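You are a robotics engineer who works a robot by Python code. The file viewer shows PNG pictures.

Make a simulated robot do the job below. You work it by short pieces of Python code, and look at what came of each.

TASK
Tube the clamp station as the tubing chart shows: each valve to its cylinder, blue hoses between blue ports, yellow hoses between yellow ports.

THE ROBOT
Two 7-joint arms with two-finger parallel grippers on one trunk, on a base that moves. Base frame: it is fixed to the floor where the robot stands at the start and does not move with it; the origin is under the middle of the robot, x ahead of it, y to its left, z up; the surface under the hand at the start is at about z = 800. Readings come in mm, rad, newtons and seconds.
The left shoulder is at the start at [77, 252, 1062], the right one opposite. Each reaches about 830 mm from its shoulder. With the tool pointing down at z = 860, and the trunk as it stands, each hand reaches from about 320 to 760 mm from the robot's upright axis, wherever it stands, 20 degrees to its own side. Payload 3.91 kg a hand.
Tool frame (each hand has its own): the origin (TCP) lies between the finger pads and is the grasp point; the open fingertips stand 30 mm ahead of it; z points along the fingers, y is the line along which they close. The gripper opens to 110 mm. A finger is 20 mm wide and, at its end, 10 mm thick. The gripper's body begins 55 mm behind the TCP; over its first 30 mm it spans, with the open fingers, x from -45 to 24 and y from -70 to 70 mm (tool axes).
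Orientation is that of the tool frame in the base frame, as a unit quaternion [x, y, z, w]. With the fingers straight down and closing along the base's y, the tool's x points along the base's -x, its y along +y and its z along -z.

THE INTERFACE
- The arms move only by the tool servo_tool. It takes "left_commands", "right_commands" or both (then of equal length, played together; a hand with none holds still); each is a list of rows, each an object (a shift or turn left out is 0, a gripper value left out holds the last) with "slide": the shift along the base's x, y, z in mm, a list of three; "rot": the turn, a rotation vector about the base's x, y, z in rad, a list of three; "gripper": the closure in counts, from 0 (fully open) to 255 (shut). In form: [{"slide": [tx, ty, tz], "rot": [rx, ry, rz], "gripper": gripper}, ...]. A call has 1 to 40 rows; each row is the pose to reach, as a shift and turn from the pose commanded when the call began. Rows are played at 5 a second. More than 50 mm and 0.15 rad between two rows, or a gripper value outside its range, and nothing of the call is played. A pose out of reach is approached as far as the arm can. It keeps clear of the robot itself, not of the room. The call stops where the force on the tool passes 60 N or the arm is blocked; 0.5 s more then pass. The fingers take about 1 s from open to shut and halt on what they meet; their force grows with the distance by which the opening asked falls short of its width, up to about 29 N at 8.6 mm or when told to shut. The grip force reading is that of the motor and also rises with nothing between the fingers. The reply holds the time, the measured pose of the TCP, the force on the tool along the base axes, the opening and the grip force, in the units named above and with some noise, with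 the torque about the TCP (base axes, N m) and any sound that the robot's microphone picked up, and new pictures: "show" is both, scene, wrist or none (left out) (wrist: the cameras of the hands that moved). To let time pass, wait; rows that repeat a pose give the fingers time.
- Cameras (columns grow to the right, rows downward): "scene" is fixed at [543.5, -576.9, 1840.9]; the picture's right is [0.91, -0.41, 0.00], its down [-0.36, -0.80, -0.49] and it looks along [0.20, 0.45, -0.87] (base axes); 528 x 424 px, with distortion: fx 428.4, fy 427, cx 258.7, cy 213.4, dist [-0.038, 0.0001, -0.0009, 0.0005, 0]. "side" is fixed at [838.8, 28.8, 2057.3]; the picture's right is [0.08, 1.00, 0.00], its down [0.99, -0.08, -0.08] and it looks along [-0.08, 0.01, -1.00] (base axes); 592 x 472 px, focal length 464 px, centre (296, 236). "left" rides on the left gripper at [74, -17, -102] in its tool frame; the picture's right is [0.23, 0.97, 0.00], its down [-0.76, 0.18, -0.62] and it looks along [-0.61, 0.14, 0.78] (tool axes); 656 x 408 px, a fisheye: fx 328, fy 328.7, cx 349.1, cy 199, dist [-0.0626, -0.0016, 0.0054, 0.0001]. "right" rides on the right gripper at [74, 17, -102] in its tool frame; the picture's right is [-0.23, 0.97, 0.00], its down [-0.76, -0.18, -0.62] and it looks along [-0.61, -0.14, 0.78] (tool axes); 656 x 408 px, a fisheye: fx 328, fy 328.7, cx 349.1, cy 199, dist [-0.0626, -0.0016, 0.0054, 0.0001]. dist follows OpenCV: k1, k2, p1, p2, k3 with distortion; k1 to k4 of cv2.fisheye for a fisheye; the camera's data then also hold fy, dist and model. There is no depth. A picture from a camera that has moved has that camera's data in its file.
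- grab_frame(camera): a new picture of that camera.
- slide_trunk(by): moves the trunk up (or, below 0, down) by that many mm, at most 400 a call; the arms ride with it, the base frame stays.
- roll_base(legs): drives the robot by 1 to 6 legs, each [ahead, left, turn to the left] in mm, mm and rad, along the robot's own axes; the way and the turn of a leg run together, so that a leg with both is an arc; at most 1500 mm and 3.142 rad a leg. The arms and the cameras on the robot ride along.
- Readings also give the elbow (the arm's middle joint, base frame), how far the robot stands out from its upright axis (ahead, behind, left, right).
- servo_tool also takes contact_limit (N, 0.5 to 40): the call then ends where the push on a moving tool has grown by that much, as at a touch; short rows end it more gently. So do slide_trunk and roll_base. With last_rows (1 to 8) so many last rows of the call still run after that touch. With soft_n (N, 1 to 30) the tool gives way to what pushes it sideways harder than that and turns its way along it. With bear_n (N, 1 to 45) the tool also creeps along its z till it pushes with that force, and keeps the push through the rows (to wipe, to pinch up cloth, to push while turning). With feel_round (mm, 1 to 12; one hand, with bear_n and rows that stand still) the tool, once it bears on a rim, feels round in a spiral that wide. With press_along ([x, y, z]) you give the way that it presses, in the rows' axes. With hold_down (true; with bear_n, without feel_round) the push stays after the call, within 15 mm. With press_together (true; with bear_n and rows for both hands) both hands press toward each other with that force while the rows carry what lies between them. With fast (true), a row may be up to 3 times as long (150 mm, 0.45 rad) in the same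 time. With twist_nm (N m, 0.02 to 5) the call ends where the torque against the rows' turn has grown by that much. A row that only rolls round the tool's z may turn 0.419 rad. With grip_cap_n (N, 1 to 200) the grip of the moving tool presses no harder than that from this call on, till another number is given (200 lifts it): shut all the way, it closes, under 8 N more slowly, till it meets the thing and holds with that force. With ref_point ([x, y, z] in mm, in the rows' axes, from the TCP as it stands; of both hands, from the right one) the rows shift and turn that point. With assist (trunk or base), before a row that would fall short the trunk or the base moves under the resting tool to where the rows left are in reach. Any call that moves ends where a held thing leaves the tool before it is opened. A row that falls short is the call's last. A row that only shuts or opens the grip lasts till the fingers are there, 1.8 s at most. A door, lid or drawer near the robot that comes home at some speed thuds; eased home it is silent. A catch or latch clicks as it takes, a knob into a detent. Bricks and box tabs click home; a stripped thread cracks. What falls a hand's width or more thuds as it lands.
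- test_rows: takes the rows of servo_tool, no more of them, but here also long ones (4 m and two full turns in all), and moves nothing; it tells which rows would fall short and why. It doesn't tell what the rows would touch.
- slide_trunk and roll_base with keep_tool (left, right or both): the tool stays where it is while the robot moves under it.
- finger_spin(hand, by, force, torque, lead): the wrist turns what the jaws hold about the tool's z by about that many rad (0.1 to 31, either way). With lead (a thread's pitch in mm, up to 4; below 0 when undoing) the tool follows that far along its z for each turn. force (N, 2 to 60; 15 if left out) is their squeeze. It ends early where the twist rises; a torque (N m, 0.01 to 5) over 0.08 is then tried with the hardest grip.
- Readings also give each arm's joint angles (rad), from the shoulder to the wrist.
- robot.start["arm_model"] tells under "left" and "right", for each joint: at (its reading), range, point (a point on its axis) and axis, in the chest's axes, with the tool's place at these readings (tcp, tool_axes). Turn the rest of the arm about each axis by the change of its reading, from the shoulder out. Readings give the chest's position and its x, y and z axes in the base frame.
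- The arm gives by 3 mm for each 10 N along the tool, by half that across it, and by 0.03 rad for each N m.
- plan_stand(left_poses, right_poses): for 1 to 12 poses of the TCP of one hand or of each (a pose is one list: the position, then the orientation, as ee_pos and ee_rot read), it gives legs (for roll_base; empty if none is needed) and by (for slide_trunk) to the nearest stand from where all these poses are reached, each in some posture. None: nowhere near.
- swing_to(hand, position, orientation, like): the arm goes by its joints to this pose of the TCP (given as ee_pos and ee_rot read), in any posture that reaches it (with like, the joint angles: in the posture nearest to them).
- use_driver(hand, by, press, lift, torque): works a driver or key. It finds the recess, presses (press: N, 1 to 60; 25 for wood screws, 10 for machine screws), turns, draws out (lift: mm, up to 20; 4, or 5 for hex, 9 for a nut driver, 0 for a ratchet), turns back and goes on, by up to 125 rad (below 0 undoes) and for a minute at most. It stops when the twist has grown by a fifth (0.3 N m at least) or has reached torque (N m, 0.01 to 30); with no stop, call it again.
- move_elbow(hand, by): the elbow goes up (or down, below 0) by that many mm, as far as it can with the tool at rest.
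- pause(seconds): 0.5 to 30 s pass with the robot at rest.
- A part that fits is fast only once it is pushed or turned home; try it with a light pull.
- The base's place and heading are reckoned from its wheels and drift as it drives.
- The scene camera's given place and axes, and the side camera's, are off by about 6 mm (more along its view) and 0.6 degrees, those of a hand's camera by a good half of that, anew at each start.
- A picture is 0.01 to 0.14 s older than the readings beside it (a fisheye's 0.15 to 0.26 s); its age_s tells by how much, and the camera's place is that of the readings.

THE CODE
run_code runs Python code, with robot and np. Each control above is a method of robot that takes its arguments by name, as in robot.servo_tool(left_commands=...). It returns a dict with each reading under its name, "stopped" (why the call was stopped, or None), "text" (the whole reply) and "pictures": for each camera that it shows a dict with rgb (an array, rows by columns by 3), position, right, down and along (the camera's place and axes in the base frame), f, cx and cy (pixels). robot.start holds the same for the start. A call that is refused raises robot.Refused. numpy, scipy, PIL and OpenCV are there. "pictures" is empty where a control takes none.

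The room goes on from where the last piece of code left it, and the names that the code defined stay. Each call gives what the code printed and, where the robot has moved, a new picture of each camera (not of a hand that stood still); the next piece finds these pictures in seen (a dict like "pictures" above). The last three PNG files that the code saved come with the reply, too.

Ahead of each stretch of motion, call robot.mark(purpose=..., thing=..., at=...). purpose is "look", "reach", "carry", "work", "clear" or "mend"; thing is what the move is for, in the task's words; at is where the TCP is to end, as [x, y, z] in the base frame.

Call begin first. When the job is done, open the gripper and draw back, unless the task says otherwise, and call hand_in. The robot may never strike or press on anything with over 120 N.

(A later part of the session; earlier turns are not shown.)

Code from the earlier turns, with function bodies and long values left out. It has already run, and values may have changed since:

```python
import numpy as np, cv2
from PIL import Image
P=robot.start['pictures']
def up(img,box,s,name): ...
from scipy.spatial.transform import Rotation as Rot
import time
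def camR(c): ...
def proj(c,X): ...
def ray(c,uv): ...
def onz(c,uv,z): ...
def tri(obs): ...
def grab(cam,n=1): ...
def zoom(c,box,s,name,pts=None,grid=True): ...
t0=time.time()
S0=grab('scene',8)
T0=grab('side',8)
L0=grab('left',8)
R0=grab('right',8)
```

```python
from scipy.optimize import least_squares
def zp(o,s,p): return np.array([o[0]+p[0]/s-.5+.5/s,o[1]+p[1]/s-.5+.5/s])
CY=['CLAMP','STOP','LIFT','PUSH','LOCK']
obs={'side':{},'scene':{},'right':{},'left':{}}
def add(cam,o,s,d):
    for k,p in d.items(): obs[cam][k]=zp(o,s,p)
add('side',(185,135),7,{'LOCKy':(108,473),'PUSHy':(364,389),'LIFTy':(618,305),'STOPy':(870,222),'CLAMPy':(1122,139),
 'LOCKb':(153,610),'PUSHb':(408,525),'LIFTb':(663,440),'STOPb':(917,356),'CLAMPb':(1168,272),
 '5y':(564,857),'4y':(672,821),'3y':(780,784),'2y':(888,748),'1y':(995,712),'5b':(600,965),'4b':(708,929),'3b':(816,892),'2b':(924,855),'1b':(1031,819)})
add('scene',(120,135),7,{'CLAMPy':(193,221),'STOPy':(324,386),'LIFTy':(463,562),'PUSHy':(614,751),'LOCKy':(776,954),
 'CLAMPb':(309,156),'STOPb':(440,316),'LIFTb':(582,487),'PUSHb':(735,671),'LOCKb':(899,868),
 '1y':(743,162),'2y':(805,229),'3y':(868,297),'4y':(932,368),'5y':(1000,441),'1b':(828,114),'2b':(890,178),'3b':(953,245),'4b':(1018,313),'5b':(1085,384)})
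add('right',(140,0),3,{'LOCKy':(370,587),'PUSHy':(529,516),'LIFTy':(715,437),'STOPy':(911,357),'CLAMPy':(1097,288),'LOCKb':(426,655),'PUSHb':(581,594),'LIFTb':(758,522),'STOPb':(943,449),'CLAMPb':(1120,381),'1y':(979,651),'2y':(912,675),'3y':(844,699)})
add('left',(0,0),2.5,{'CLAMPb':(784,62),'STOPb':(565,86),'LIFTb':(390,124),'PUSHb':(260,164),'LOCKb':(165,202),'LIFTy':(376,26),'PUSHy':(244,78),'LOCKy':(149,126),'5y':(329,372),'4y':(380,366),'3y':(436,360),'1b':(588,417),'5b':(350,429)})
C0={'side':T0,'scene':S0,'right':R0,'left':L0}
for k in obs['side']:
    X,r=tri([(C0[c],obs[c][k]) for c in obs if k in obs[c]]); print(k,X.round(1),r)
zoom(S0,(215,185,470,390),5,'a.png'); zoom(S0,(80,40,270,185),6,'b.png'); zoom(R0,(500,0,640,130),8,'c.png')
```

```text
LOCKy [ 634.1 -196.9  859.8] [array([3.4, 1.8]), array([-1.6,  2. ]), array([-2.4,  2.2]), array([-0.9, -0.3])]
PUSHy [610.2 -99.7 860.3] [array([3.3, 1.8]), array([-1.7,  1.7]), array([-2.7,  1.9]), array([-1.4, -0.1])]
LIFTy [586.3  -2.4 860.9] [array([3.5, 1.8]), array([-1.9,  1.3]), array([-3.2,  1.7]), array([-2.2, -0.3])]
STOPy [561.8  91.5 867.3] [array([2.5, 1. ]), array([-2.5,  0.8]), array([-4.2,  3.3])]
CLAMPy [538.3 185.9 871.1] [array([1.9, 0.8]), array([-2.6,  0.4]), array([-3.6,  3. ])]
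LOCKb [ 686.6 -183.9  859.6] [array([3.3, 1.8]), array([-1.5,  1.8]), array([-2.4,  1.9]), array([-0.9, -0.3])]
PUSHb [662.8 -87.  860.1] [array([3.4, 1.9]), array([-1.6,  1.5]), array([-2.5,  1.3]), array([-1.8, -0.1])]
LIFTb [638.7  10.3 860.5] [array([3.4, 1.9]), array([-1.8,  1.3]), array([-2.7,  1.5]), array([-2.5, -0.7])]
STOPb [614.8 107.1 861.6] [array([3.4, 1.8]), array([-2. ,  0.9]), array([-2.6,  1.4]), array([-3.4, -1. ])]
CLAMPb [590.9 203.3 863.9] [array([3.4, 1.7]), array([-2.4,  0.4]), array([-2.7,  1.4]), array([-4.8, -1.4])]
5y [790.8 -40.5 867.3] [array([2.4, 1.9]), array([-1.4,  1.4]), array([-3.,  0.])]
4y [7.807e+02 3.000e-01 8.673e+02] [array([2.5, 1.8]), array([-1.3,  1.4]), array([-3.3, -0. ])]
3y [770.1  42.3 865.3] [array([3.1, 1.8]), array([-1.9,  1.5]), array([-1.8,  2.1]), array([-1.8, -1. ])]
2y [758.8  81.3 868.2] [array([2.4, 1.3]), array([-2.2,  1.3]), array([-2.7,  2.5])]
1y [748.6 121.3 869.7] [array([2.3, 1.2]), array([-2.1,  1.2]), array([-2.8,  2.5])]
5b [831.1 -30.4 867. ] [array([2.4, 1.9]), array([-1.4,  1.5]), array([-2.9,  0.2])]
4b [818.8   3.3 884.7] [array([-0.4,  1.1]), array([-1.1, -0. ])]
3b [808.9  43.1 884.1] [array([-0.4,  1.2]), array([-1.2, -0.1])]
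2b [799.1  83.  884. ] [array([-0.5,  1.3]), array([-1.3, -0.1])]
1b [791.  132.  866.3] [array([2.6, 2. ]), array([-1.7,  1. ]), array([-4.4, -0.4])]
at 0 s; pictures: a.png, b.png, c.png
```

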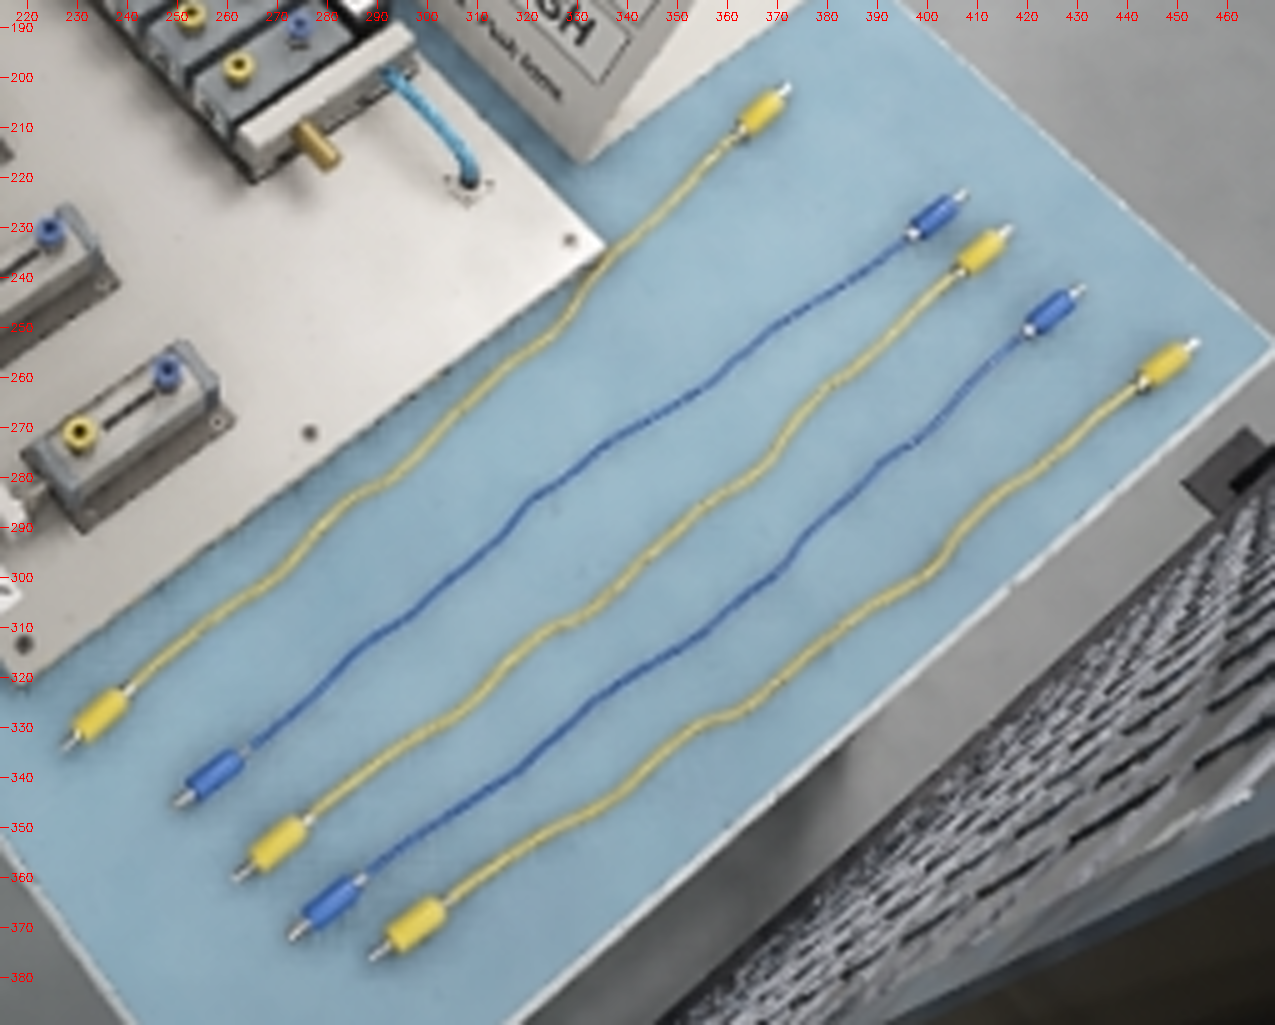

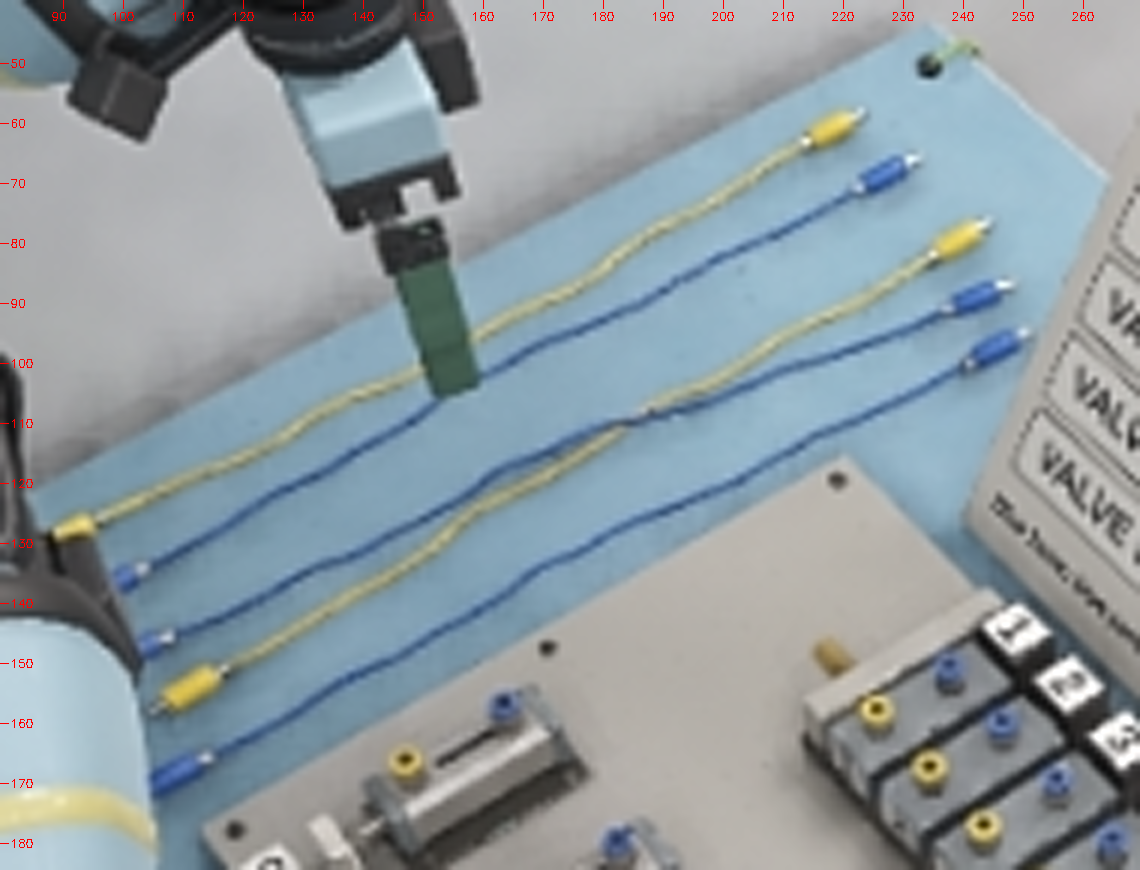

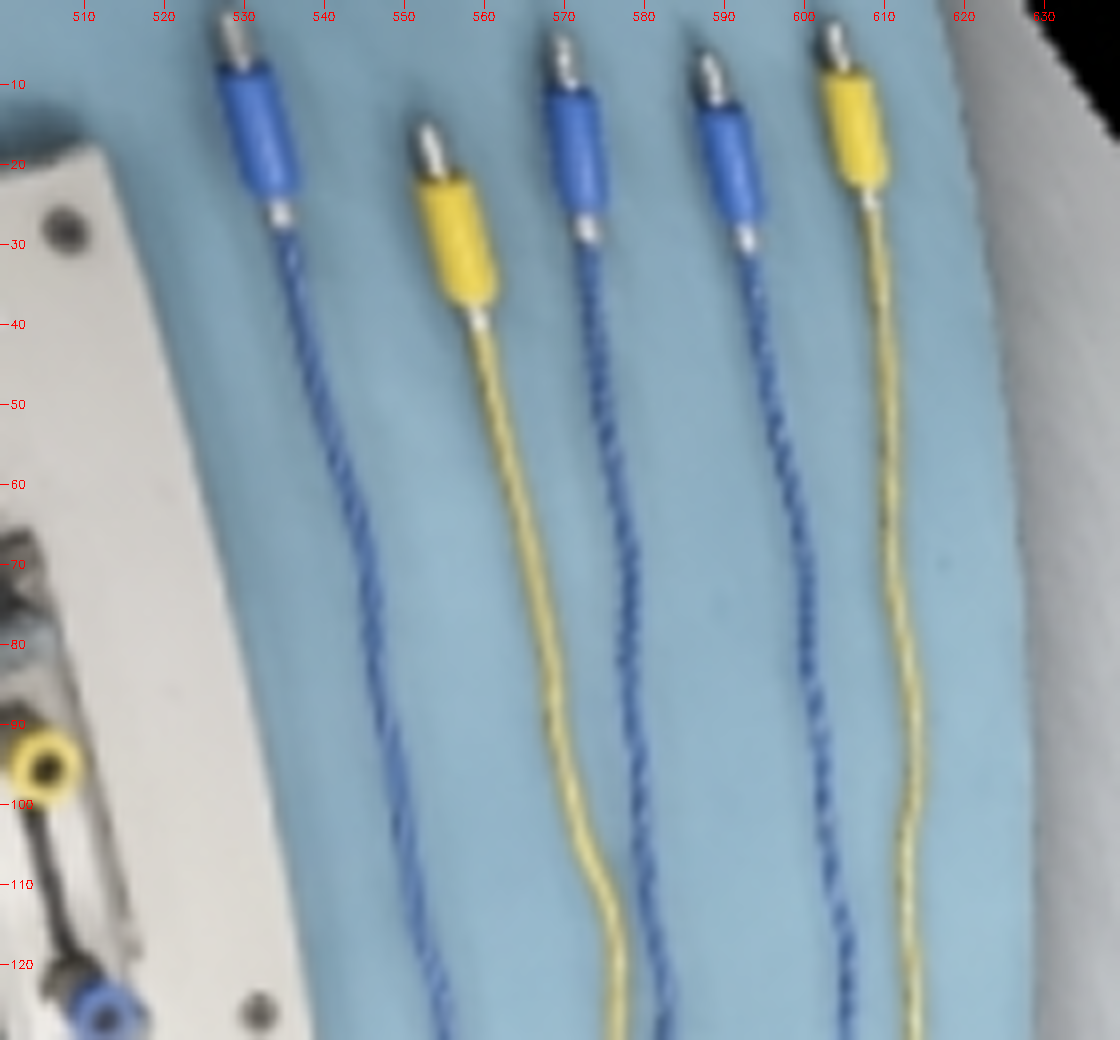

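```python
add('side',(90,175),5,{'R1n':(351,97),'R1f':(708,938),'R2n':(266,174),'R2f':(534,1057),'R3n':(191,204),'R3f':(480,1080),'R4n':(128,230),'R4f':(396,1117),'R5n':(85,292),'R5f':(305,1194),'snr':(430,50),'smr':(531,362),'sfr':(633,682)})
add('scene',(215,185),5,{'R1n':(100,714),'R1f':(763,111),'R2n':(214,776),'R2f':(936,214),'R3n':(278,844),'R3f':(983,249),'R4n':(331,903),'R4f':(1052,310),'R5n':(415,924),'R5f':(1165,365),'snr':(24,644),'smr':(310,433),'sfr':(570,240)})
add('side',(350,90),5,{'L1n':(97,145),'L1f':(355,1009),'L2f':(517,1016),'L3f':(429,1010),'L4f':(634,973),'L5f':(721,938),'snl':(12,185),'sml':(122,490),'sfl':(232,802)})
add('scene',(80,40),6,{'L1f':(994,349),'L3f':(977,296),'L2n':(190,688),'L2f':(960,240),'L4f':(883,174),'L5f':(833,129),'snl':(234,830),'sml':(547,648),'sfl':(837,480)})
add('right',(500,0),8,{'L1n':(258,132),'L2n':(458,243),'L3n':(578,152),'L4n':(729,165),'L5n':(856,130),'snl':(65,230),'sml':(259,1013)})
add('right',(140,0),3,{'R1n':(195,512),'R2n':(160,575),'R3n':(125,604),'R4n':(97,627),'R5n':(93,662),'snr':(239,471),'smr':(409,680)})
add('left',(0,0),2.5,{'L1f':(941,578),'L3f':(993,588),'L2f':(1045,608),'L4f':(1134,600),'sml':(908,135),'sfl':(904,431),'smr':(183,250),'sfr':(254,452)})
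def adj(c,p):
    # p: shift (camera axes), rotvec (camera axes)
    R=camR(c); U,_,Vt=np.linalg.svd(R); R=U@Vt
    d=dict(c); d['position']=np.array(c['position'])+p[:3]@R
    R2=Rot.from_rotvec(p[3:6]).as_matrix().T@R
    d['right'],d['down'],d['along']=R2
    return d
names=sorted({k for c in obs for k in obs[c]})
def grp(k):
    if k[0]=='s': return 0
    if k[0] in 'LR' and k[1].isdigit(): return 1
    if k[0].isdigit(): return 2
    return 3
cams=['side','scene','right','left']
z0=[808,807,867,860]
X0=[]
for k in names:
    c=[c for c in cams if k in obs[c]][0]; X0.append(onz(C0[c],obs[c][k],z0[grp(k)])[0][:2])
x0=np.r_[np.zeros(24),z0,np.ravel(X0)]
def res(x):
    r=[]
    XY=x[28:].reshape(-1,2)
    for i,c in enumerate(cams):
        p=x[6*i:6*i+6]; cc=adj(C0[c],p)
        sg=np.array([4,4,7,.007,.007,.007])*(1 if i<2 else .55)
        r+=list(p/sg)
        ks=list(obs[c]); X=np.array([[*XY[names.index(k)],x[24+grp(k)]] for k in ks])
        r+=list(((proj(cc,X)-np.array([obs[c][k] for k in ks]))/.25).ravel())
    return np.array(r)
sol=least_squares(res,x0,loss='soft_l1'); x=sol.x
print(np.sqrt(np.mean(sol.fun**2)))
CAL={c:x[6*i:6*i+6] for i,c in enumerate(cams)}
for c in CAL: print(c,CAL[c].round(4))
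print(x[24:28])
PT={k:np.array([*x[28:].reshape(-1,2)[i],x[24+grp(k)]]) for i,k in enumerate(names)}
for k in names: print(k,PT[k].round(1))
cov=np.linalg.inv(sol.jac.T@sol.jac); print(np.sqrt(np.diag(cov))[24:32])
```

```text
0.6764022981659331
side [ 1.1364 -0.1683 -0.1944 -0.004   0.01    0.0064]
scene [ 7.8440e-01  1.9293e+00  2.5453e+00  1.7000e-03 -6.7000e-03  6.1000e-03]
right [-0.0763  0.2811 -0.2986 -0.0036  0.0022 -0.0026]
left [ 0.223   0.0105 -0.7343 -0.0028  0.001   0.0035]
[810.71100252 805.47200152 865.51916448 861.05444984]
1b [791.6 138.4 865.5]
1y [751.  128.8 865.5]
2b [801.4  97.3 865.5]
2y [760.6  88.1 865.5]
3b [811.3  56.7 865.5]
3y [770.7  46.9 865.5]
4b [821.2  16.2 865.5]
4y [780.7   6.3 865.5]
5b [830.7 -24.6 865.5]
5y [790.6 -34.5 865.5]
CLAMPb [592.2 209.6 861.1]
CLAMPy [540.  196.9 861.1]
L1f [916.5 372.5 805.5]
L1n [431.8 280.8 805.5]
L2f [929.8 457.7 805.5]
L2n [454.2 330.2 805.5]
L3f [920.2 412.4 805.5]
L3n [432.7 365.8 805.5]
L4f [910.1 524.1 805.5]
L4n [432.3 412.6 805.5]
L5f [896.9 573.  805.5]
L5n [420.  457.  805.5]
LIFTb [639.   15.4 861.1]
LIFTy [586.6   2.8 861.1]
LOCKb [ 685.7 -178.1  861.1]
LOCKy [ 633.4 -190.8  861.1]
PUSHb [662.3 -81.6 861.1]
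PUSHy [610.  -94.3 861.1]
R1f [1058.1 -149.8  805.5]
R1n [ 591.7 -308.2  805.5]
R2f [1110.6 -245.4  805.5]
R2n [ 629.4 -357.7  805.5]
R3f [1120.6 -274.5  805.5]
R3n [ 643.8 -398.8  805.5]
R4f [1134.8 -319.7  805.5]
R4n [ 655.1 -433.4  805.5]
R5f [1170.1 -370.5  805.5]
R5n [ 685.8 -458.2  805.5]
STOPb [615.6 112.3 861.1]
STOPy [563.   99.8 861.1]
sfl [800.  315.8 810.7]
sfr [ 919.5 -178.4  810.7]
sml [625.4 274.1 810.7]
smr [ 745.  -220.5  810.7]
snl [451.2 231.2 810.7]
snr [ 570.9 -262.7  810.7]
[3.48592667 3.49326033 3.22238544 3.208738   2.53205541 1.85735699
 2.42217837 1.79576556]
at 0 s; pictures: none, as the robot has not moved
```

```python
ang=np.arctan2(*( (PT['CLAMPy']+PT['CLAMPb']-PT['LOCKy']-PT['LOCKb'])[[1,0]]))-np.pi/2
print(np.degrees(ang))
U=np.array([np.cos(ang),np.sin(ang),0]); V=np.array([-np.sin(ang),np.cos(ang),0]); Z=np.array([0,0,1.])
O=np.mean([PT[k] for k in PT if k[0]=='s'],0); O[2]=0
def tb(p): p=np.array(p)-O; return np.array([p@U,p@V,p[2]])
def bs(q): return O+q[0]*U+q[1]*V+q[2]*Z
for k in names: print(k,tb(PT[k]).round(1),end='; ')
print(); print('robot',tb([0,0,0]))
Ts=adj(T0,CAL['side']); Ss=adj(S0,CAL['scene'])
for nm,a,b in [('chart top L',(428,337),(279.5,37.5)),('chart top R',(240.5,402),(393,130)),('chart bot L',(381,271),(240.5,127)),('chart bot R',(234,320.5),(331,216.5)),
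  ('coil1',(337,266),(248.5,144)),('coil5',(275,286),(285.5,182)),('tab far R',(146,440),(470,254)),('tab far L',(523,310),(236,43.5))]:
    X,r=tri([(Ts,a),(Ss,b)]); print(nm,tb(X).round(0),r)
print(tb(onz(Ts,(75,197),800)[0]),tb(onz(Ts,(378,97),800)[0]))
# camera housing of left hand
print('cam box',tri([(Ts,(385,101)),(Ss,(99,56))]))
print('black box',tri([(Ts,(400,166)),(Ss,(156,55))]))
zoom(S0,(0,0,200,160),6,'a.png'); zoom(T0,(200,0,500,200),4,'b.png'); zoom(S0,(0,200,200,424),4,'c.png')
```

```text
13.550214280162114
1b [129.6  83.8 865.5]; 1y [ 87.8  84.  865.5]; 2b [129.5  41.6 865.5]; 2y [ 87.6  42.2 865.5]; 3b [ 1.295e+02 -2.000e-01  8.655e+02]; 3y [ 8.770e+01 -3.000e-01  8.655e+02]; 4b [129.7 -41.9 865.5]; 4y [ 88.  -42.1 865.5]; 5b [129.4 -83.8 865.5]; 5y [ 88.  -84.  865.5]; CLAMPb [-47.7 199.8 861.1]; CLAMPy [-101.4  199.6  861.1]; L1f [305.8 282.1 805.5]; L1n [-186.9  306.6  805.5]; L2f [338.7 361.8 805.5]; L2n [-153.5  349.3  805.5]; L3f [318.7 320.1 805.5]; L3n [-166.1  389.   805.5]; L4f [335.1 431.  805.5]; L4n [-155.5  434.6  805.5]; L5f [333.8 481.7 805.5]; L5n [-157.1  480.6  805.5]; LIFTb [-47.6  -0.  861.1]; LIFTy [-101.5   -0.   861.1]; LOCKb [ -47.6 -199.   861.1]; LOCKy [-101.5 -199.2  861.1]; PUSHb [-47.7 -99.7 861.1]; PUSHy [-101.6  -99.8  861.1]; R1f [ 321.1 -258.8  805.5]; R1n [-169.4 -303.5  805.5]; R2f [ 349.7 -364.   805.5]; R2n [-144.4 -360.4  805.5]; R3f [ 352.6 -394.6  805.5]; R3n [-140.  -403.8  805.5]; R4f [ 355.8 -442.   805.5]; R4n [-137.1 -440.1  805.5]; R5f [ 378.3 -499.6  805.5]; R5n [-113.1 -471.4  805.5]; STOPb [-47.7  99.6 861.1]; STOPy [-101.7   99.8  861.1]; sfl [179.2 254.4 810.7]; sfr [ 179.6 -254.2  810.7]; sml [-3.000e-01  2.546e+02  8.107e+02]; smr [ 1.000e-01 -2.542e+02  8.107e+02]; snl [-179.7  253.8  810.7]; snr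 [-179.  -254.4  810.7]; 
robot [-672.47551754  134.74006751    0.        ]
chart top L [ 370.  200. 1058.] [array([ 0. , -0.1]), array([ 0.1, -0. ])]
chart top R [ 370. -220. 1059.] [array([-0.1,  0.1]), array([-0.1,  0. ])]
chart bot L [221. 200. 795.] [array([-0.1,  0.2]), array([-0.1, -0. ])]
chart bot R [ 220. -219.  805.] [array([-0.2,  0.4]), array([-0.5,  0. ])]
coil1 [169.  84. 864.] [array([ 0., -0.]), array([0., 0.])]
coil5 [167. -83. 866.] [array([-0.1,  0.2]), array([-0.2, -0. ])]
tab far R [ 439. -531.  799.] [array([ 0.4, -0.7]), array([ 0.8, -0. ])]
tab far L [445. 530. 793.] [array([-0.2,  0.5]), array([-0.4, -0. ])]
[-235.97274407 -526.44859736  800.        ] [-239.44371103  352.73041625  800.        ]
cam box (array([ 533.30146162,  231.52340586, 1220.96135511]), [array([ 0.3, -1.2]), array([1.1, 0.2])])
black box (array([ 649.85638572,  259.86120313, 1160.61134581]), [array([-0.5,  1.4]), array([-1.3, -0.2])])
at 0 s; pictures: a.png, b.png, c.png
```

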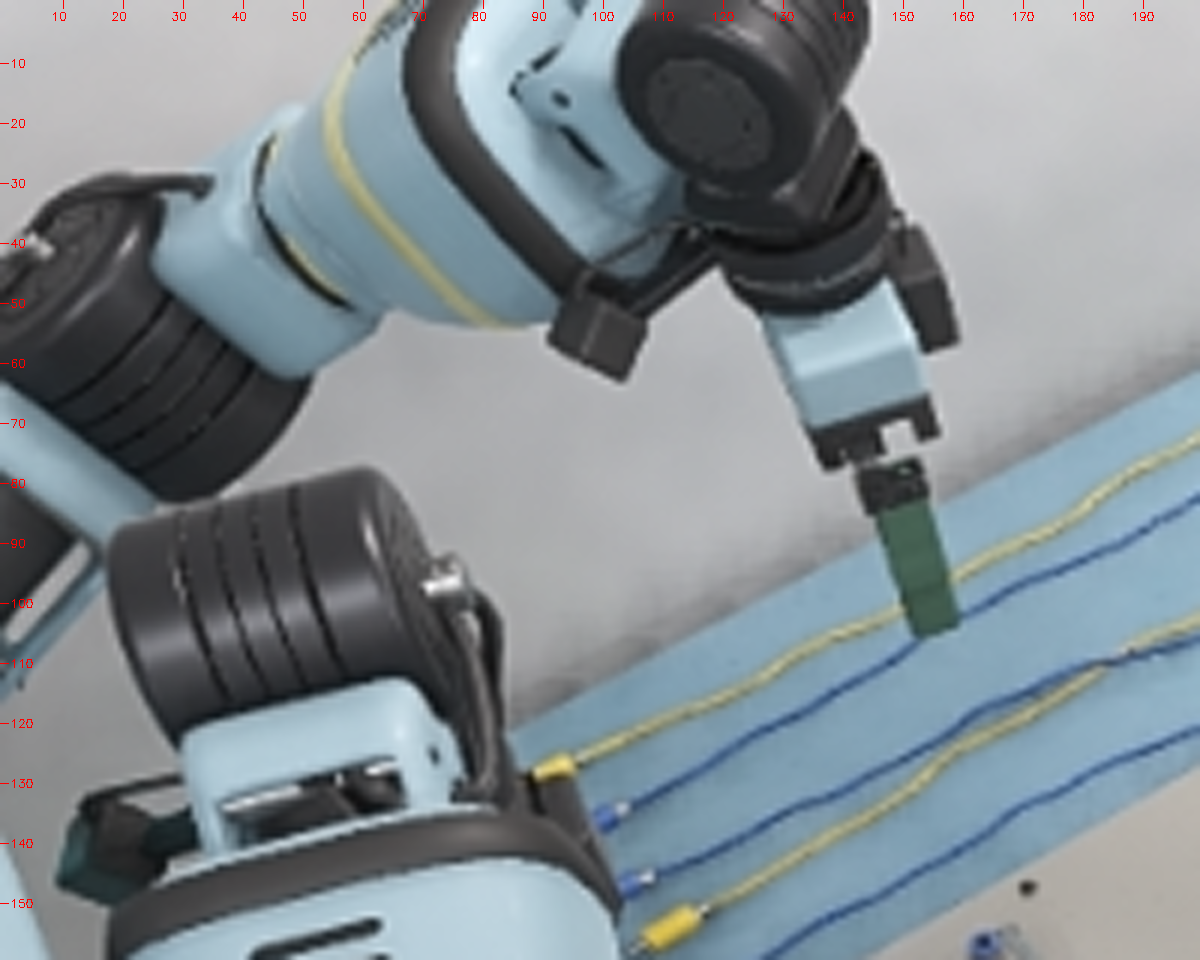

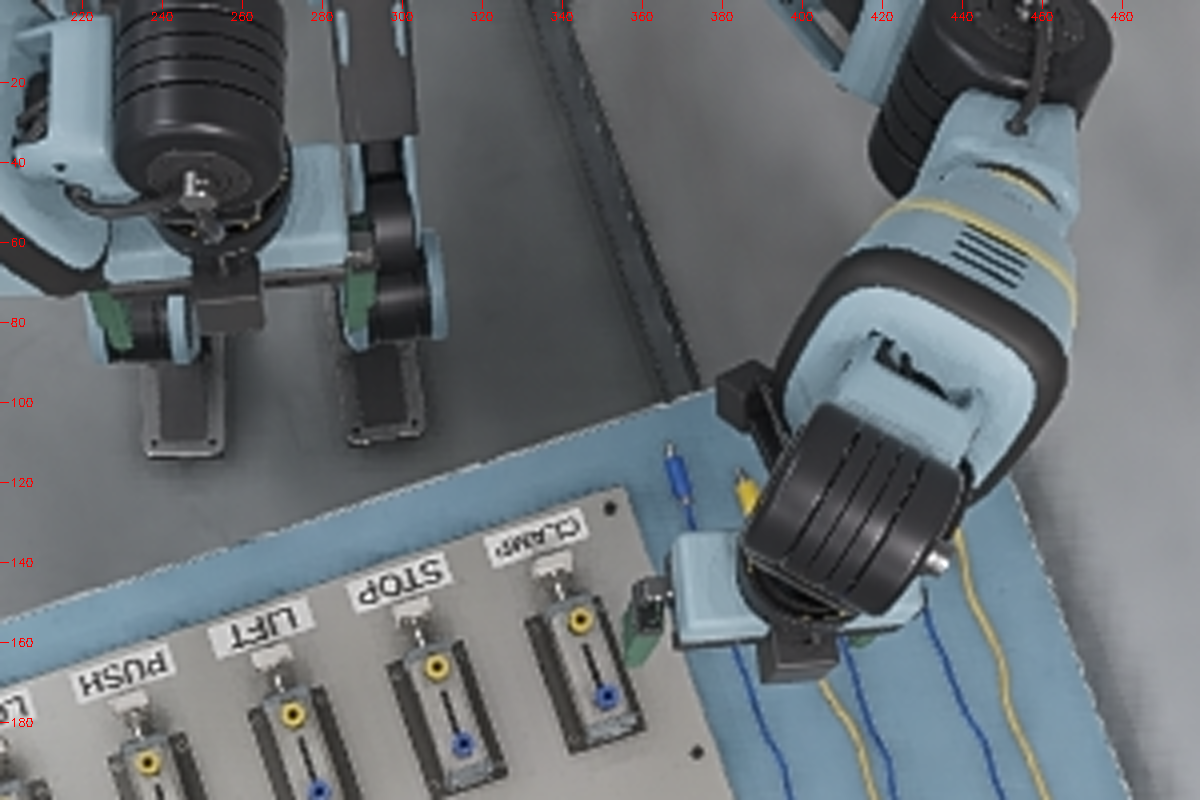

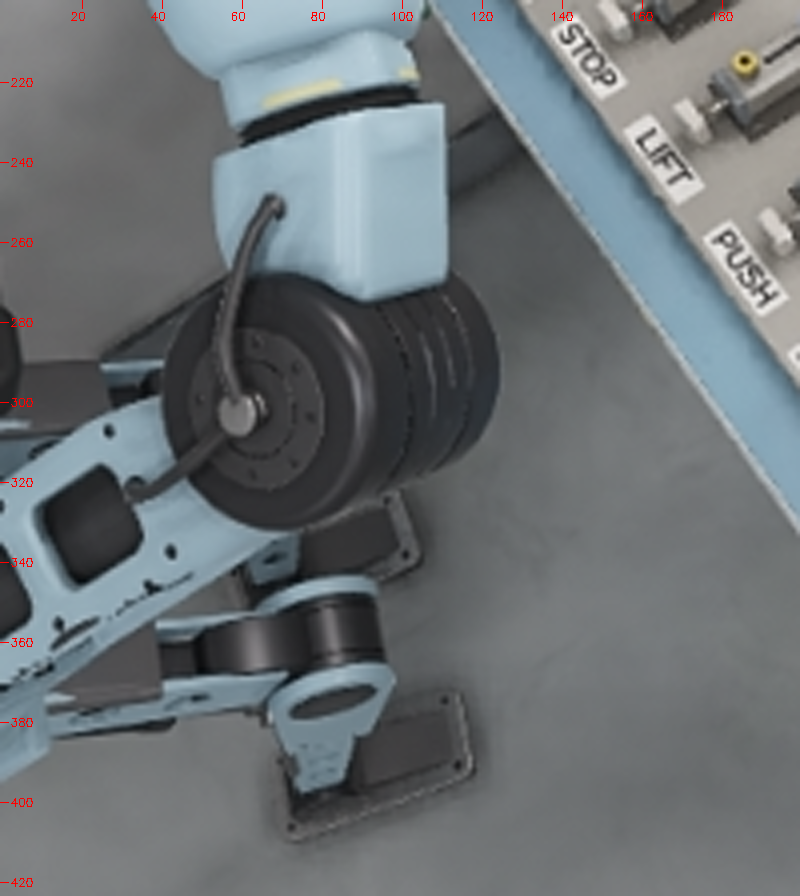

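```python
for p in [(332,2),(366,98),(458,340),(500,470),(344,2),(375,95),(468,335)]: print('wall',tb(onz(Ts,p,0)[0]).round(0), tb(onz(Ts,p,80)[0]).round(0))
for p in [(280,60),(400,58),(500,2)]: print('wall sc',tb(onz(Ss,p,0)[0]).round(0))
print('fence foot',tb(onz(Ss,(462,280),0)[0]).round(0), tb(onz(Ts,(200,432),0)[0]).round(0))
AM=robot.start['arm_model']
def fk(hand,q,chest=None,full=False):
    m=AM[hand]; R=np.eye(3); t=np.zeros(3); pts=[]; axs=[]
    for i in range(7):
        p=R@np.array(m['point'][i])+t; a=R@np.array(m['axis'][i]); a/=np.linalg.norm(a)
        pts.append(p); axs.append(a)
        Ri=Rot.from_rotvec(a*(q[i]-m['at'][i])).as_matrix()
        R=Ri@R; t=Ri@(t-p)+p
    P=R@np.array(m['tcp'])+t; A=R@np.array(m['tool_axes']).T
    pts=np.array(pts); axs=np.array(axs)
    if chest is not None:
        cp,cR=chest; P=cp+cR@P; A=cR@A; pts=cp+pts@cR.T; axs=axs@cR.T
    return (P,A,pts,axs) if full else (P,A)
def chest_of(r): return np.array(r['chest position']),np.array(r['chest axes']).T
ch0=chest_of(robot.start)
for h in ['left','right']:
    P,A,pts,axs=fk(h,robot.start[h+'_joint angles'],ch0,True); print(P.round(1),pts.round(0))
def ori(psi,beta):
    # psi: azimuth (deg) from the table's u; beta: tilt forward (deg)
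    R0_=np.diag([-1.,1,-1])
    return Rot.from_euler('z',ang+np.radians(psi)).as_matrix()@Rot.from_euler('y',-np.radians(beta)).as_matrix()@R0_
print(ori(-13.55,35).round(2))
def pose(P,A): return list(map(float,P))+list(map(float,Rot.from_matrix(A).as_quat()))
def tcp_for(c,A,off=(0,0,22)): return np.array(c)-A@np.array(off,float)
def stand(lp=None,rp=None):
    kw={}
    if lp: kw['left_poses']=lp
    if rp: kw['right_poses']=rp
    r=robot.plan_stand(**kw); return r['text']
def PP(k,psi,beta,dz=0):
    A=ori(psi,beta); return pose(tcp_for(PT[k]+Z*dz,A),A)
print(stand([PP('L1n',0,-55),PP('L5n',0,-55),PP('CLAMPb',0,35,14),PP('LIFTy',0,35,14)]))
print(stand([PP('L1f',180,-55),PP('L5f',180,-55),PP('1b',-90,35,14)]))
print(stand([PP('L1f',180,-55),PP('L5f',180,-55),PP('1b',-90,35,14),PP('L1n',0,-55),PP('L5n',0,-55),PP('CLAMPb',0,35,14),PP('LIFTy',0,35,14)]))
print(stand(None,[PP('R1f',180,-55),PP('R5f',180,-55),PP('5b',90,35,14),PP('R1n',0,-55),PP('R5n',0,-55),PP('LOCKb',0,35,14),PP('LIFTy',0,35,14)]))
```

```text
wall [-983.  546.    0.] [-939.  523.   80.]
wall [-500.  544.    0.] [-475.  522.   80.]
wall [658. 567.   0.] [638. 544.  80.]
wall [1233.  548.    0.] [1191.  526.   80.]
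wall [-965.  599.    0.] [-922.  574.   80.]
wall [-500.  588.    0.] [-475.  564.   80.]
wall [652. 616.   0.] [632. 591.  80.]
wall sc [1119. 1058.    0.]
wall sc [1720.  612.    0.]
wall sc [2706.  576.    0.]
fence foot [ 856. -572.   -0.] [ 668. -622.    0.]
[ 610.9  252.8 1114.2] [[  77.  182. 1063.]
 [  77.  252. 1063.]
 [ 160.  299. 1092.]
 [ 365.  383. 1171.]
 [ 455.  359. 1215.]
 [ 611.  253. 1304.]
 [ 611.  253. 1249.]]
[ 432.6   -3.6 1160.9] [[  77. -182. 1063.]
 [  77. -252. 1063.]
 [ 167. -266. 1103.]
 [ 377. -272. 1209.]
 [ 413. -192. 1262.]
 [ 433.   -4. 1351.]
 [ 433.   -4. 1296.]]
[[-0.82 -0.    0.57]
 [-0.    1.    0.  ]
 [-0.57  0.   -0.82]]
legs: [[75.0, 0.0, 0.0]]
by: 0.0
legs: [[225.0, 75.0, 0.0]]
by: 0.0
legs: [[150.0, 75.0, 0.0]]
by: -100.0
legs: [[300.0, -225.0, 0.0], [0.0, 0.0, 0.524]]
by: 100.0
at 0 s; pictures: scene, side
```

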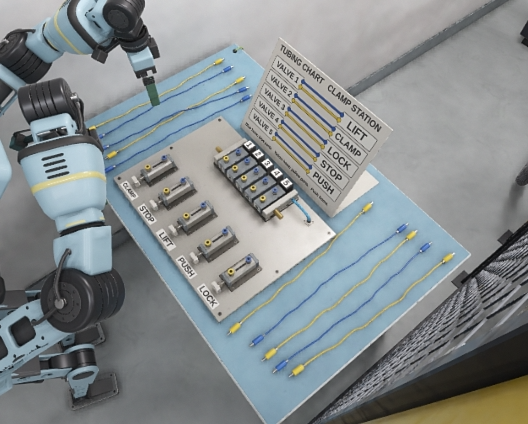

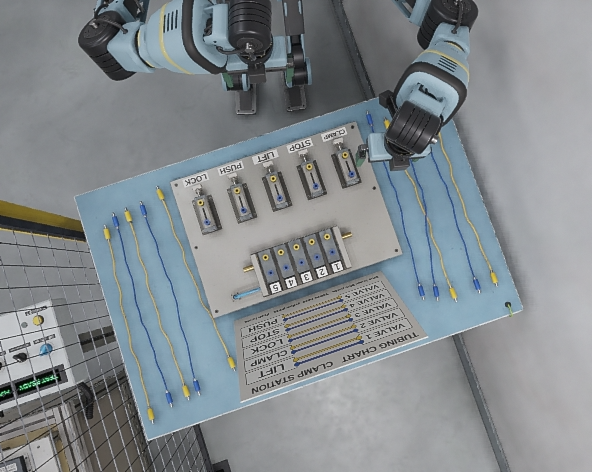

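```python
def rv(a,t): 
    K=np.array([[0,-a[2],a[1]],[a[2],0,-a[0]],[-a[1],a[0],0]]); return np.eye(3)+np.sin(t)*K+(1-np.cos(t))*K@K
def fk(hand,q,chest=None,full=False):
    m=AM[hand]; R=np.eye(3); t=np.zeros(3); pts=[]; axs=[]
    for i in range(7):
        p=R@np.array(m['point'][i])+t; a=R@np.array(m['axis'][i]); a/=np.linalg.norm(a)
        pts.append(p); axs.append(a)
        Ri=rv(a,q[i]-m['at'][i]); R=Ri@R; t=Ri@(t-p)+p
    P=R@np.array(m['tcp'])+t; A=R@np.array(m['tool_axes']).T
    pts=np.array(pts); axs=np.array(axs)
    if chest is not None:
        cp,cR=chest; P=cp+cR@P; A=cR@A; pts=cp+pts@cR.T; axs=axs@cR.T
    return (P,A,pts,axs) if full else (P,A)
for h in AM:
    P,A,pts,axs=fk(h,np.zeros(7),None,True); print(h,P.round(1),A.round(2),pts.round(1),axs.round(2),sep='\n')
for p in [(300,424),(380,352),(452,287)]: print('fence',tb(onz(Ss,p,0)[0]).round(0),tb(onz(Ss,p,150)[0]).round(0))
zoom(S0,(280,200,528,424),4,'a.png'); zoom(T0,(0,150,240,472),4,'b.png')
```

```text
left
[  19.9  252.1 -830. ]
[[-1. -0.  0.]
 [-0.  1.  0.]
 [-0.  0. -1.]]
[[  20.   182.     0. ]
 [  20.   252.     0. ]
 [  20.   252.   -99.8]
 [  50.   252.  -332.7]
 [  19.9  252.  -431.1]
 [  19.9  252.1 -640. ]
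 [  19.9  252.1 -695. ]]
[[ 0. -1.  0.]
 [ 1.  0. -0.]
 [-0. -0.  1.]
 [ 0. -1. -0.]
 [-0. -0.  1.]
 [ 0. -1. -0.]
 [-0. -0.  1.]]
right
[  19.8 -252.1 -830. ]
[[-1.  0.  0.]
 [ 0.  1. -0.]
 [-0. -0. -1.]]
[[  20.  -182.     0. ]
 [  20.  -252.     0. ]
 [  20.  -252.   -99.8]
 [  50.  -252.  -332.8]
 [  20.  -252.1 -431.1]
 [  19.9 -252.1 -640. ]
 [  19.9 -252.1 -695. ]]
[[ 0. -1.  0.]
 [-1.  0.  0.]
 [ 0. -0. -1.]
 [-0. -1.  0.]
 [-0. -0. -1.]
 [-0. -1. -0.]
 [ 0. -0. -1.]]
fence [-108. -569.    0.] [-122. -568.  150.]
fence [ 333. -566.    0.] [ 283. -565.  150.]
fence [ 794. -565.   -0.] [ 706. -564.  150.]
at 0 s; pictures: a.png, b.png
```

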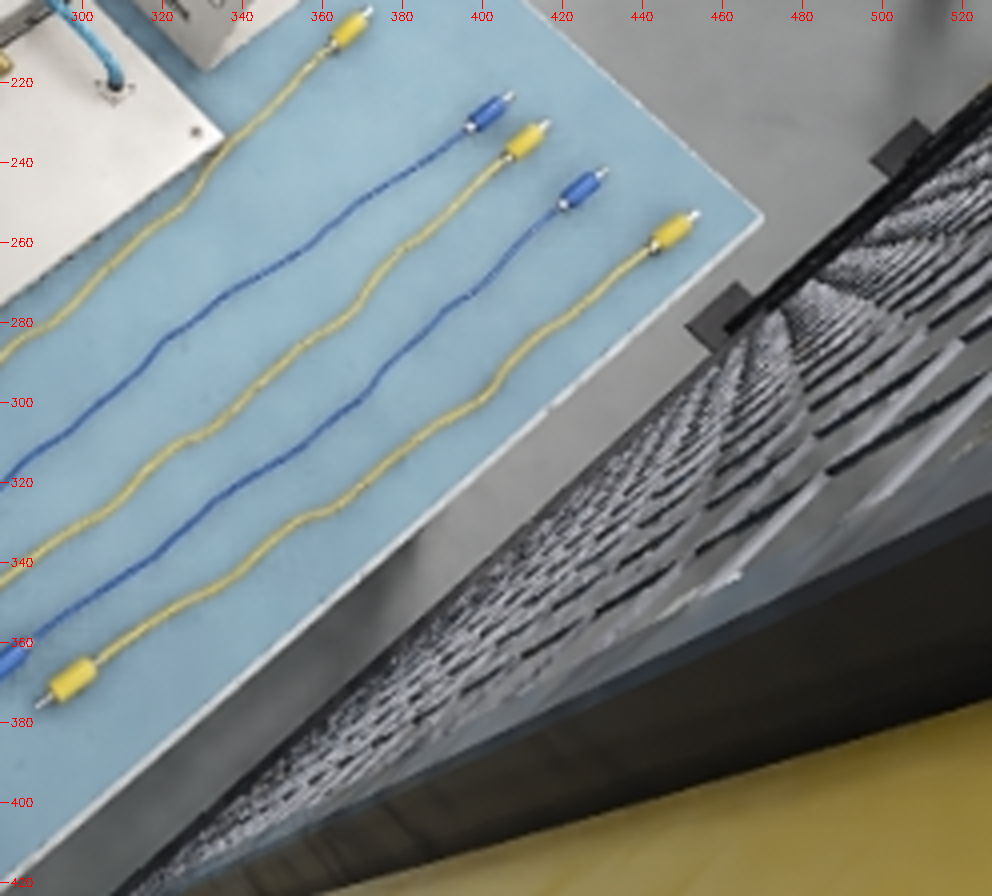

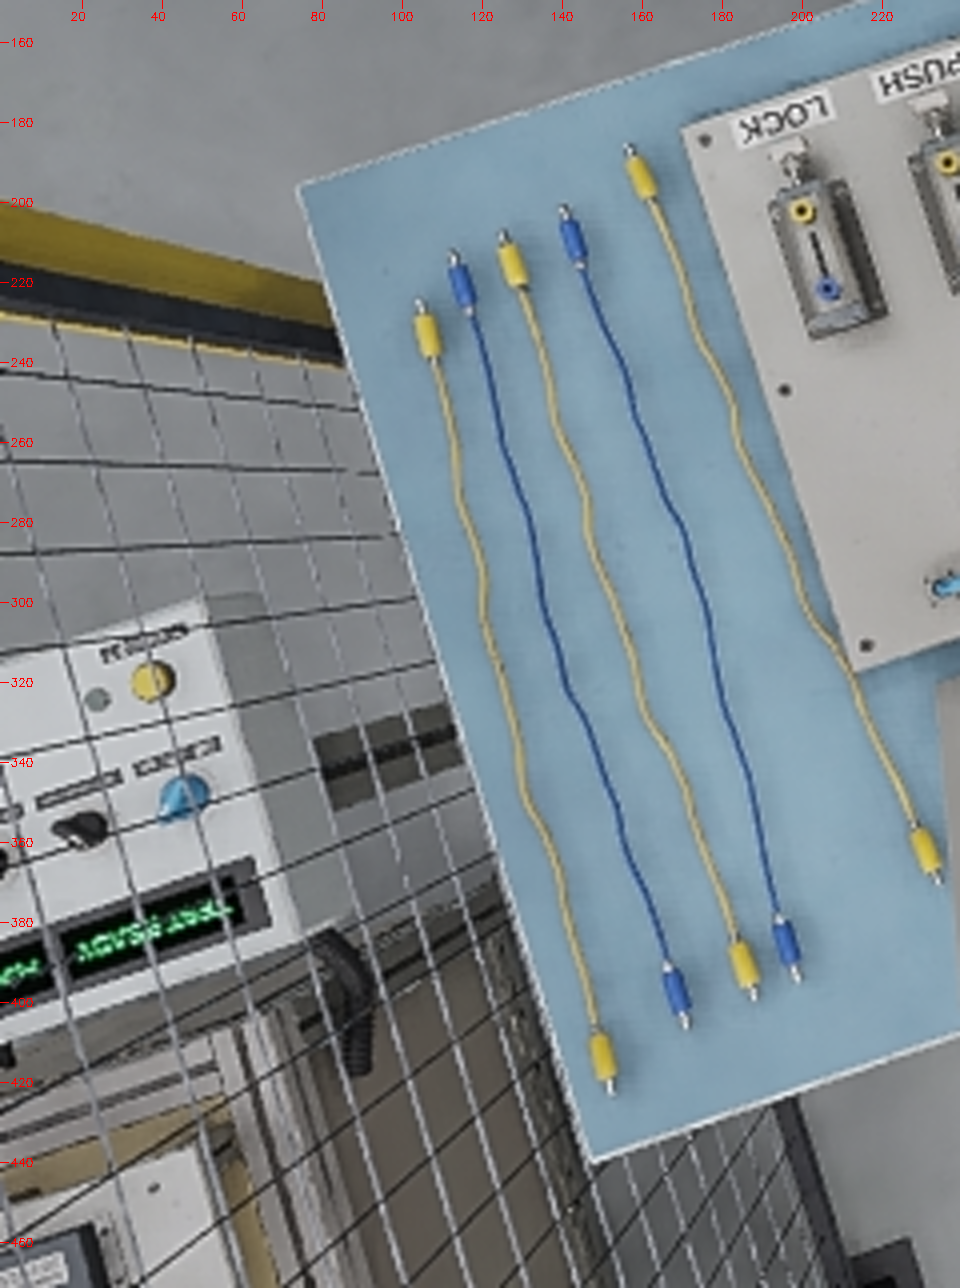

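```python
RNG=np.array(AM['left']['range'])
ex,ey,ez=np.eye(3)
def wrap(a): return (a+np.pi)%(2*np.pi)-np.pi
def ik_all(hand,P,A,chest,n=72):
    cp,cR=chest; s=1 if hand=='left' else -1
    Pc=cR.T@(np.array(P)-cp); Ac=cR.T@A
    S=np.array([20,252*s,0.]); W=Pc-190*Ac[:,2]; d=W-S; D=np.linalg.norm(d)
    e0=np.array([30,0,-332.7]); f0=np.array([-30,0,-307.3]); l1=np.linalg.norm(e0); l2=np.linalg.norm(f0)
    c=(D*D-l1*l1-l2*l2)/(2*l1*l2)
    if abs(c)>1: return []
    q4=np.arccos(c)+np.arctan2(30,332.7)+np.arctan2(30,307.3)
    R4=rv(-ey,q4); w0=e0+R4@f0; a=w0/np.linalg.norm(w0); b=d/D
    ax=np.cross(a,b); Rb=rv(ax/np.linalg.norm(ax),np.arccos(np.clip(a@b,-1,1)))
    out=[]
    for ph in np.arange(n)*2*np.pi/n:
        R3=rv(b,ph)@Rb
        e=Rot.from_matrix(R3).as_euler('YXZ')
        Rw=(R3@R4).T@Ac@np.diag([-1,1,-1.])
        w=Rot.from_matrix(Rw).as_euler('ZYZ')
        for e_ in (e,np.array([e[0]+np.pi,np.pi-e[1],e[2]+np.pi])):
            for w_ in (w,np.array([w[0]+np.pi,-w[1],w[2]+np.pi])):
                q=np.array([wrap(-e_[0]-.9)+.9,wrap(s*e_[1]),wrap(s*e_[2]),q4,wrap(s*w_[0]),-w_[1],wrap(s*w_[2])])
                mg=np.min(np.minimum(q-RNG[:,0],RNG[:,1]-q))
                if mg>0: out.append((q,mg,cp+cR@(S+R3@e0)))
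    return out
import warnings; warnings.filterwarnings('ignore')
def chest_at(u,v,head=0,dz=0):
    Rz=rv(ez,ang+np.radians(head)); return bs([u,v,0])+Rz@np.array([61,0,1073.5+dz]),Rz@ch0[1]
def best(hand,k,psi,beta,ch,dz=0,show=True):
    A=ori(psi,beta); c=(PT[k] if isinstance(k,str) else bs(k))+Z*dz
    sols=ik_all(hand,tcp_for(c,A),A,ch,36)
    sols=[s for s in sols if abs(tb(s[2])[1])<480 and s[2][2]>930 and s[0][5]<0.3]
    if not sols: print(hand,k,psi,beta,'NONE'); return
    sols.sort(key=lambda s:-s[1]); s=sols[0]
    print(hand,k,psi,beta,'n',len(sols),'mg %.2f'%s[1],s[0].round(2),'elb',tb(s[2]).round(0))
for u0 in (-560,-500):
    ch=chest_at(u0,0); print('stand',u0)
    for k,psi,beta,dz in [('L1n',0,-55,0),('L5n',0,-55,0),('CLAMPy',0,35,14),('CLAMPy',-40,35,14),('CLAMPy',40,35,14),('STOPy',0,35,14),('LIFTy',0,35,14),('LIFTy',-30,35,14),('CLAMPb',-40,35,14),('L1f',180,-55,0),((230,300,806),180,-55,0),((230,450,806),165,-55,0),('L1f',0,45,0),('1b',-90,35,14),('1b',-60,35,14),('4b',-90,35,14),('4b',-60,35,14),('1b',90,-45,14),('1b',0,35,14)]:
        best('left',k,psi,beta,ch,dz)
```

```text
stand -560
left L1n 0 -55 n 5 mg 0.20 [ 2.26  0.78 -2.17  1.59  2.28 -1.81  0.66] elb [-229.  469. 1077.]
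left L5n 0 -55 n 8 mg 0.27 [ 2.15 -0.08  2.07  1.18 -2.59 -1.69 -0.9 ] elb [-148.  253. 1055.]
left CLAMPy 0 35 n 4 mg 0.03 [ 2.83  0.72 -2.39  2.48  0.96 -1.08  1.9 ] elb [-266.  456. 1215.]
left CLAMPy -40 35 n 3 mg 0.11 [-0.04  2.37  0.34  2.4   1.03 -0.37  1.07] elb [-320.  477. 1249.]
left CLAMPy 40 35 n 8 mg 0.21 [ 2.39  0.61 -1.89  2.3   1.19 -1.74  2.37] elb [-201.  420. 1128.]
left STOPy 0 35 n 8 mg 0.15 [ 1.96  0.56 -1.46  2.36  0.87 -1.79  1.67] elb [-189.  405. 1015.]
left LIFTy 0 35 n 9 mg 0.38 [ 2.27  0.22 -1.74  2.14  1.04 -1.6   1.95] elb [-153.  296. 1104.]
left LIFTy -30 35 n 9 mg 0.28 [ 1.75  0.39 -1.26  2.23  0.81 -1.66  1.1 ] elb [-183.  353.  953.]
left CLAMPb -40 35 n 3 mg 0.16 [-0.15  2.41  0.43  2.21  1.32 -0.33  0.78] elb [-295.  466. 1239.]
left L1f 180 -55 n 27 mg 0.56 [ 2.03  0.31 -1.99  0.59  1.29 -0.36 -2.41] elb [-160.  327. 1017.]
left (230, 300, 806) 180 -55 n 11 mg 0.91 [ 1.93  0.67 -1.65  1.23  0.64 -0.63 -2.04] elb [-210.  436. 1005.]
left (230, 450, 806) 165 -55 n 22 mg 0.49 [ 2.    0.79 -1.84  0.82  2.38 -0.36  2.41] elb [-231.  468. 1021.]
left L1f 0 45 NONE
left 1b -90 35 n 21 mg 0.69 [ 2.08  0.3  -1.48  0.79  2.03 -1.32 -1.15] elb [-156.  323. 1049.]
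left 1b -60 35 n 10 mg 0.88 [ 2.05  0.48 -1.45  1.25  1.66 -1.04 -0.33] elb [-174.  379. 1040.]
left 4b -90 35 n 17 mg 0.36 [ 2.11 -0.04 -1.55  0.49  2.08 -1.27 -1.13] elb [-151.  208. 1056.]
left 4b -60 35 n 13 mg 0.58 [ 2.12  0.18 -1.58  1.06  1.68 -0.95 -0.2 ] elb [-149.  282. 1058.]
left 1b 90 -45 n 24 mg 0.71 [ 2.    0.35 -1.35  0.8   2.09 -1.29  1.91] elb [-161.  337. 1025.]
left 1b 0 35 n 10 mg 0.75 [ 2.16  0.36 -1.64  1.45  1.04 -1.26  1.2 ] elb [-160.  342. 1069.]
stand -500
left L1n 0 -55 n 3 mg 0.22 [-0.67  2.34  0.67  1.85  2.35 -1.59  0.66] elb [-182.  477. 1121.]
left L5n 0 -55 n 8 mg 0.25 [ 2.2  -0.15  2.09  1.48 -2.6  -1.5  -1.01] elb [ -89.  228. 1070.]
left CLAMPy 0 35 NONE
left CLAMPy -40 35 NONE
left CLAMPy 40 35 n 8 mg 0.02 [ 2.36  0.6  -1.85  2.49  1.24 -1.85  2.55] elb [-137.  416. 1121.]
left STOPy 0 35 NONE
left LIFTy 0 35 n 7 mg 0.23 [ 2.23  0.16 -1.69  2.28  1.05 -1.76  2.11] elb [ -90.  275. 1091.]
left LIFTy -30 35 n 9 mg 0.11 [ 1.7   0.34 -1.27  2.4   0.76 -1.82  1.23] elb [-125.  336.  936.]
left CLAMPb -40 35 n 3 mg 0.09 [-0.03  2.37  0.33  2.42  1.   -0.37  1.1 ] elb [-262.  478. 1250.]
left L1f 180 -55 n 10 mg 0.92 [ 1.92  0.6  -1.62  1.14  0.66 -0.63 -2.08] elb [-137.  415.  999.]
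left (230, 300, 806) 180 -55 n 12 mg 0.96 [ 1.74  0.83 -1.4   1.55  0.48 -0.82 -2.04] elb [-192.  477.  974.]
left (230, 450, 806) 165 -55 n 11 mg 0.37 [ 2.23 -0.01  2.2   1.22 -0.81 -1.1   1.21] elb [ -89.  271. 1078.]
left L1f 0 45 n 14 mg 0.94 [ 1.97  0.54 -1.62  1.01  1.01 -0.73  0.76] elb [-125.  396. 1014.]
left 1b -90 35 n 9 mg 0.80 [ 2.06  0.51 -1.48  1.25  1.97 -1.21 -0.91] elb [-118.  389. 1045.]
left 1b -60 35 n 12 mg 0.94 [ 2.03  0.62 -1.44  1.57  1.55 -1.03 -0.12] elb [-135.  421. 1036.]
left 4b -90 35 n 11 mg 0.62 [ 2.14  0.22 -1.61  1.09  2.02 -1.09 -0.81] elb [ -91.  296. 1063.]
left 4b -60 35 n 10 mg 0.71 [ 2.13  0.31 -1.6   1.41  1.53 -0.93  0.07] elb [ -96.  324. 1061.]
left 1b 90 -45 n 8 mg 0.83 [ 1.94  0.56 -1.33  1.26  2.01 -1.17  2.14] elb [-128.  403. 1012.]
left 1b 0 35 n 10 mg 0.66 [ 2.31  0.43 -1.82  1.73  1.08 -1.24  1.44] elb [-111.  363. 1109.]
at 0 s; pictures: none, as the robot has not moved
```

```python
goal=bs([-565,0,0]); cur=np.array(robot.start['robot x, y, heading'])
d=goal[:2]-cur[:2]; th=ang-cur[2]
# arc: the way and the turn run together
M=np.array([[np.sin(th),-(1-np.cos(th))],[(1-np.cos(th)),np.sin(th)]])/th
leg=np.linalg.solve(M,rv(ez,-cur[2])[:2,:2]@d); print(goal,leg,th)
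robot.mark(purpose='reach',thing='hoses on the table',at=[float(v) for v in goal+rv(ez,ang)@np.array([611,254,1113.])])
r=robot.roll_base(legs=[[float(leg[0]),float(leg[1]),float(th)]])
print(r['text']); LAST=r
```

```text
[ 136.05318766 -105.80833044    0.        ] [ 123.97615571 -119.27610447] 0.23849585353958225
t: 2.0
left_ee_pos: [663.9, 297.1, 1112.3]
left_ee_rot: [-0.126, 0.992, 0.001, 0.002]
left_force: [0.6, 0.0, 0.1]
left_moment: [0.03, 0.04, 0.03]
left_grip_width: 109.8
left_finger_force: 0.1
left_joint angles: [2.473, 0.492, -1.395, 1.038, 1.672, -2.011, 0.597]
left_elbow: [394.4, 362.2, 1168.4]
right_ee_pos: [554.2, 6.0, 1160.0]
right_ee_rot: [-0.126, 0.992, 0.0, 0.001]
right_force: [-0.2, -0.4, -0.4]
right_moment: [0.02, 0.02, 0.02]
right_grip_width: 110.1
right_finger_force: 0.0
right_joint angles: [2.557, 0.143, -1.211, 1.443, 1.974, -2.011, 1.468]
right_elbow: [566.1, -268.9, 1208.0]
trunk travel left (down, up): [-325.0, 189.0]
robot x, y, heading: [132.9, -98.9, 0.253]
stands out: [663.0, 311.0, 455.0, 344.0]
chest position: [192.6, -83.6, 1072.9]
chest axes: [[0.8191, 0.2099, -0.5339], [-0.2481, 0.9687, 0.0002], [0.5172, 0.1323, 0.8456]]
at 2 s; pictures: scene, right, left, side
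```

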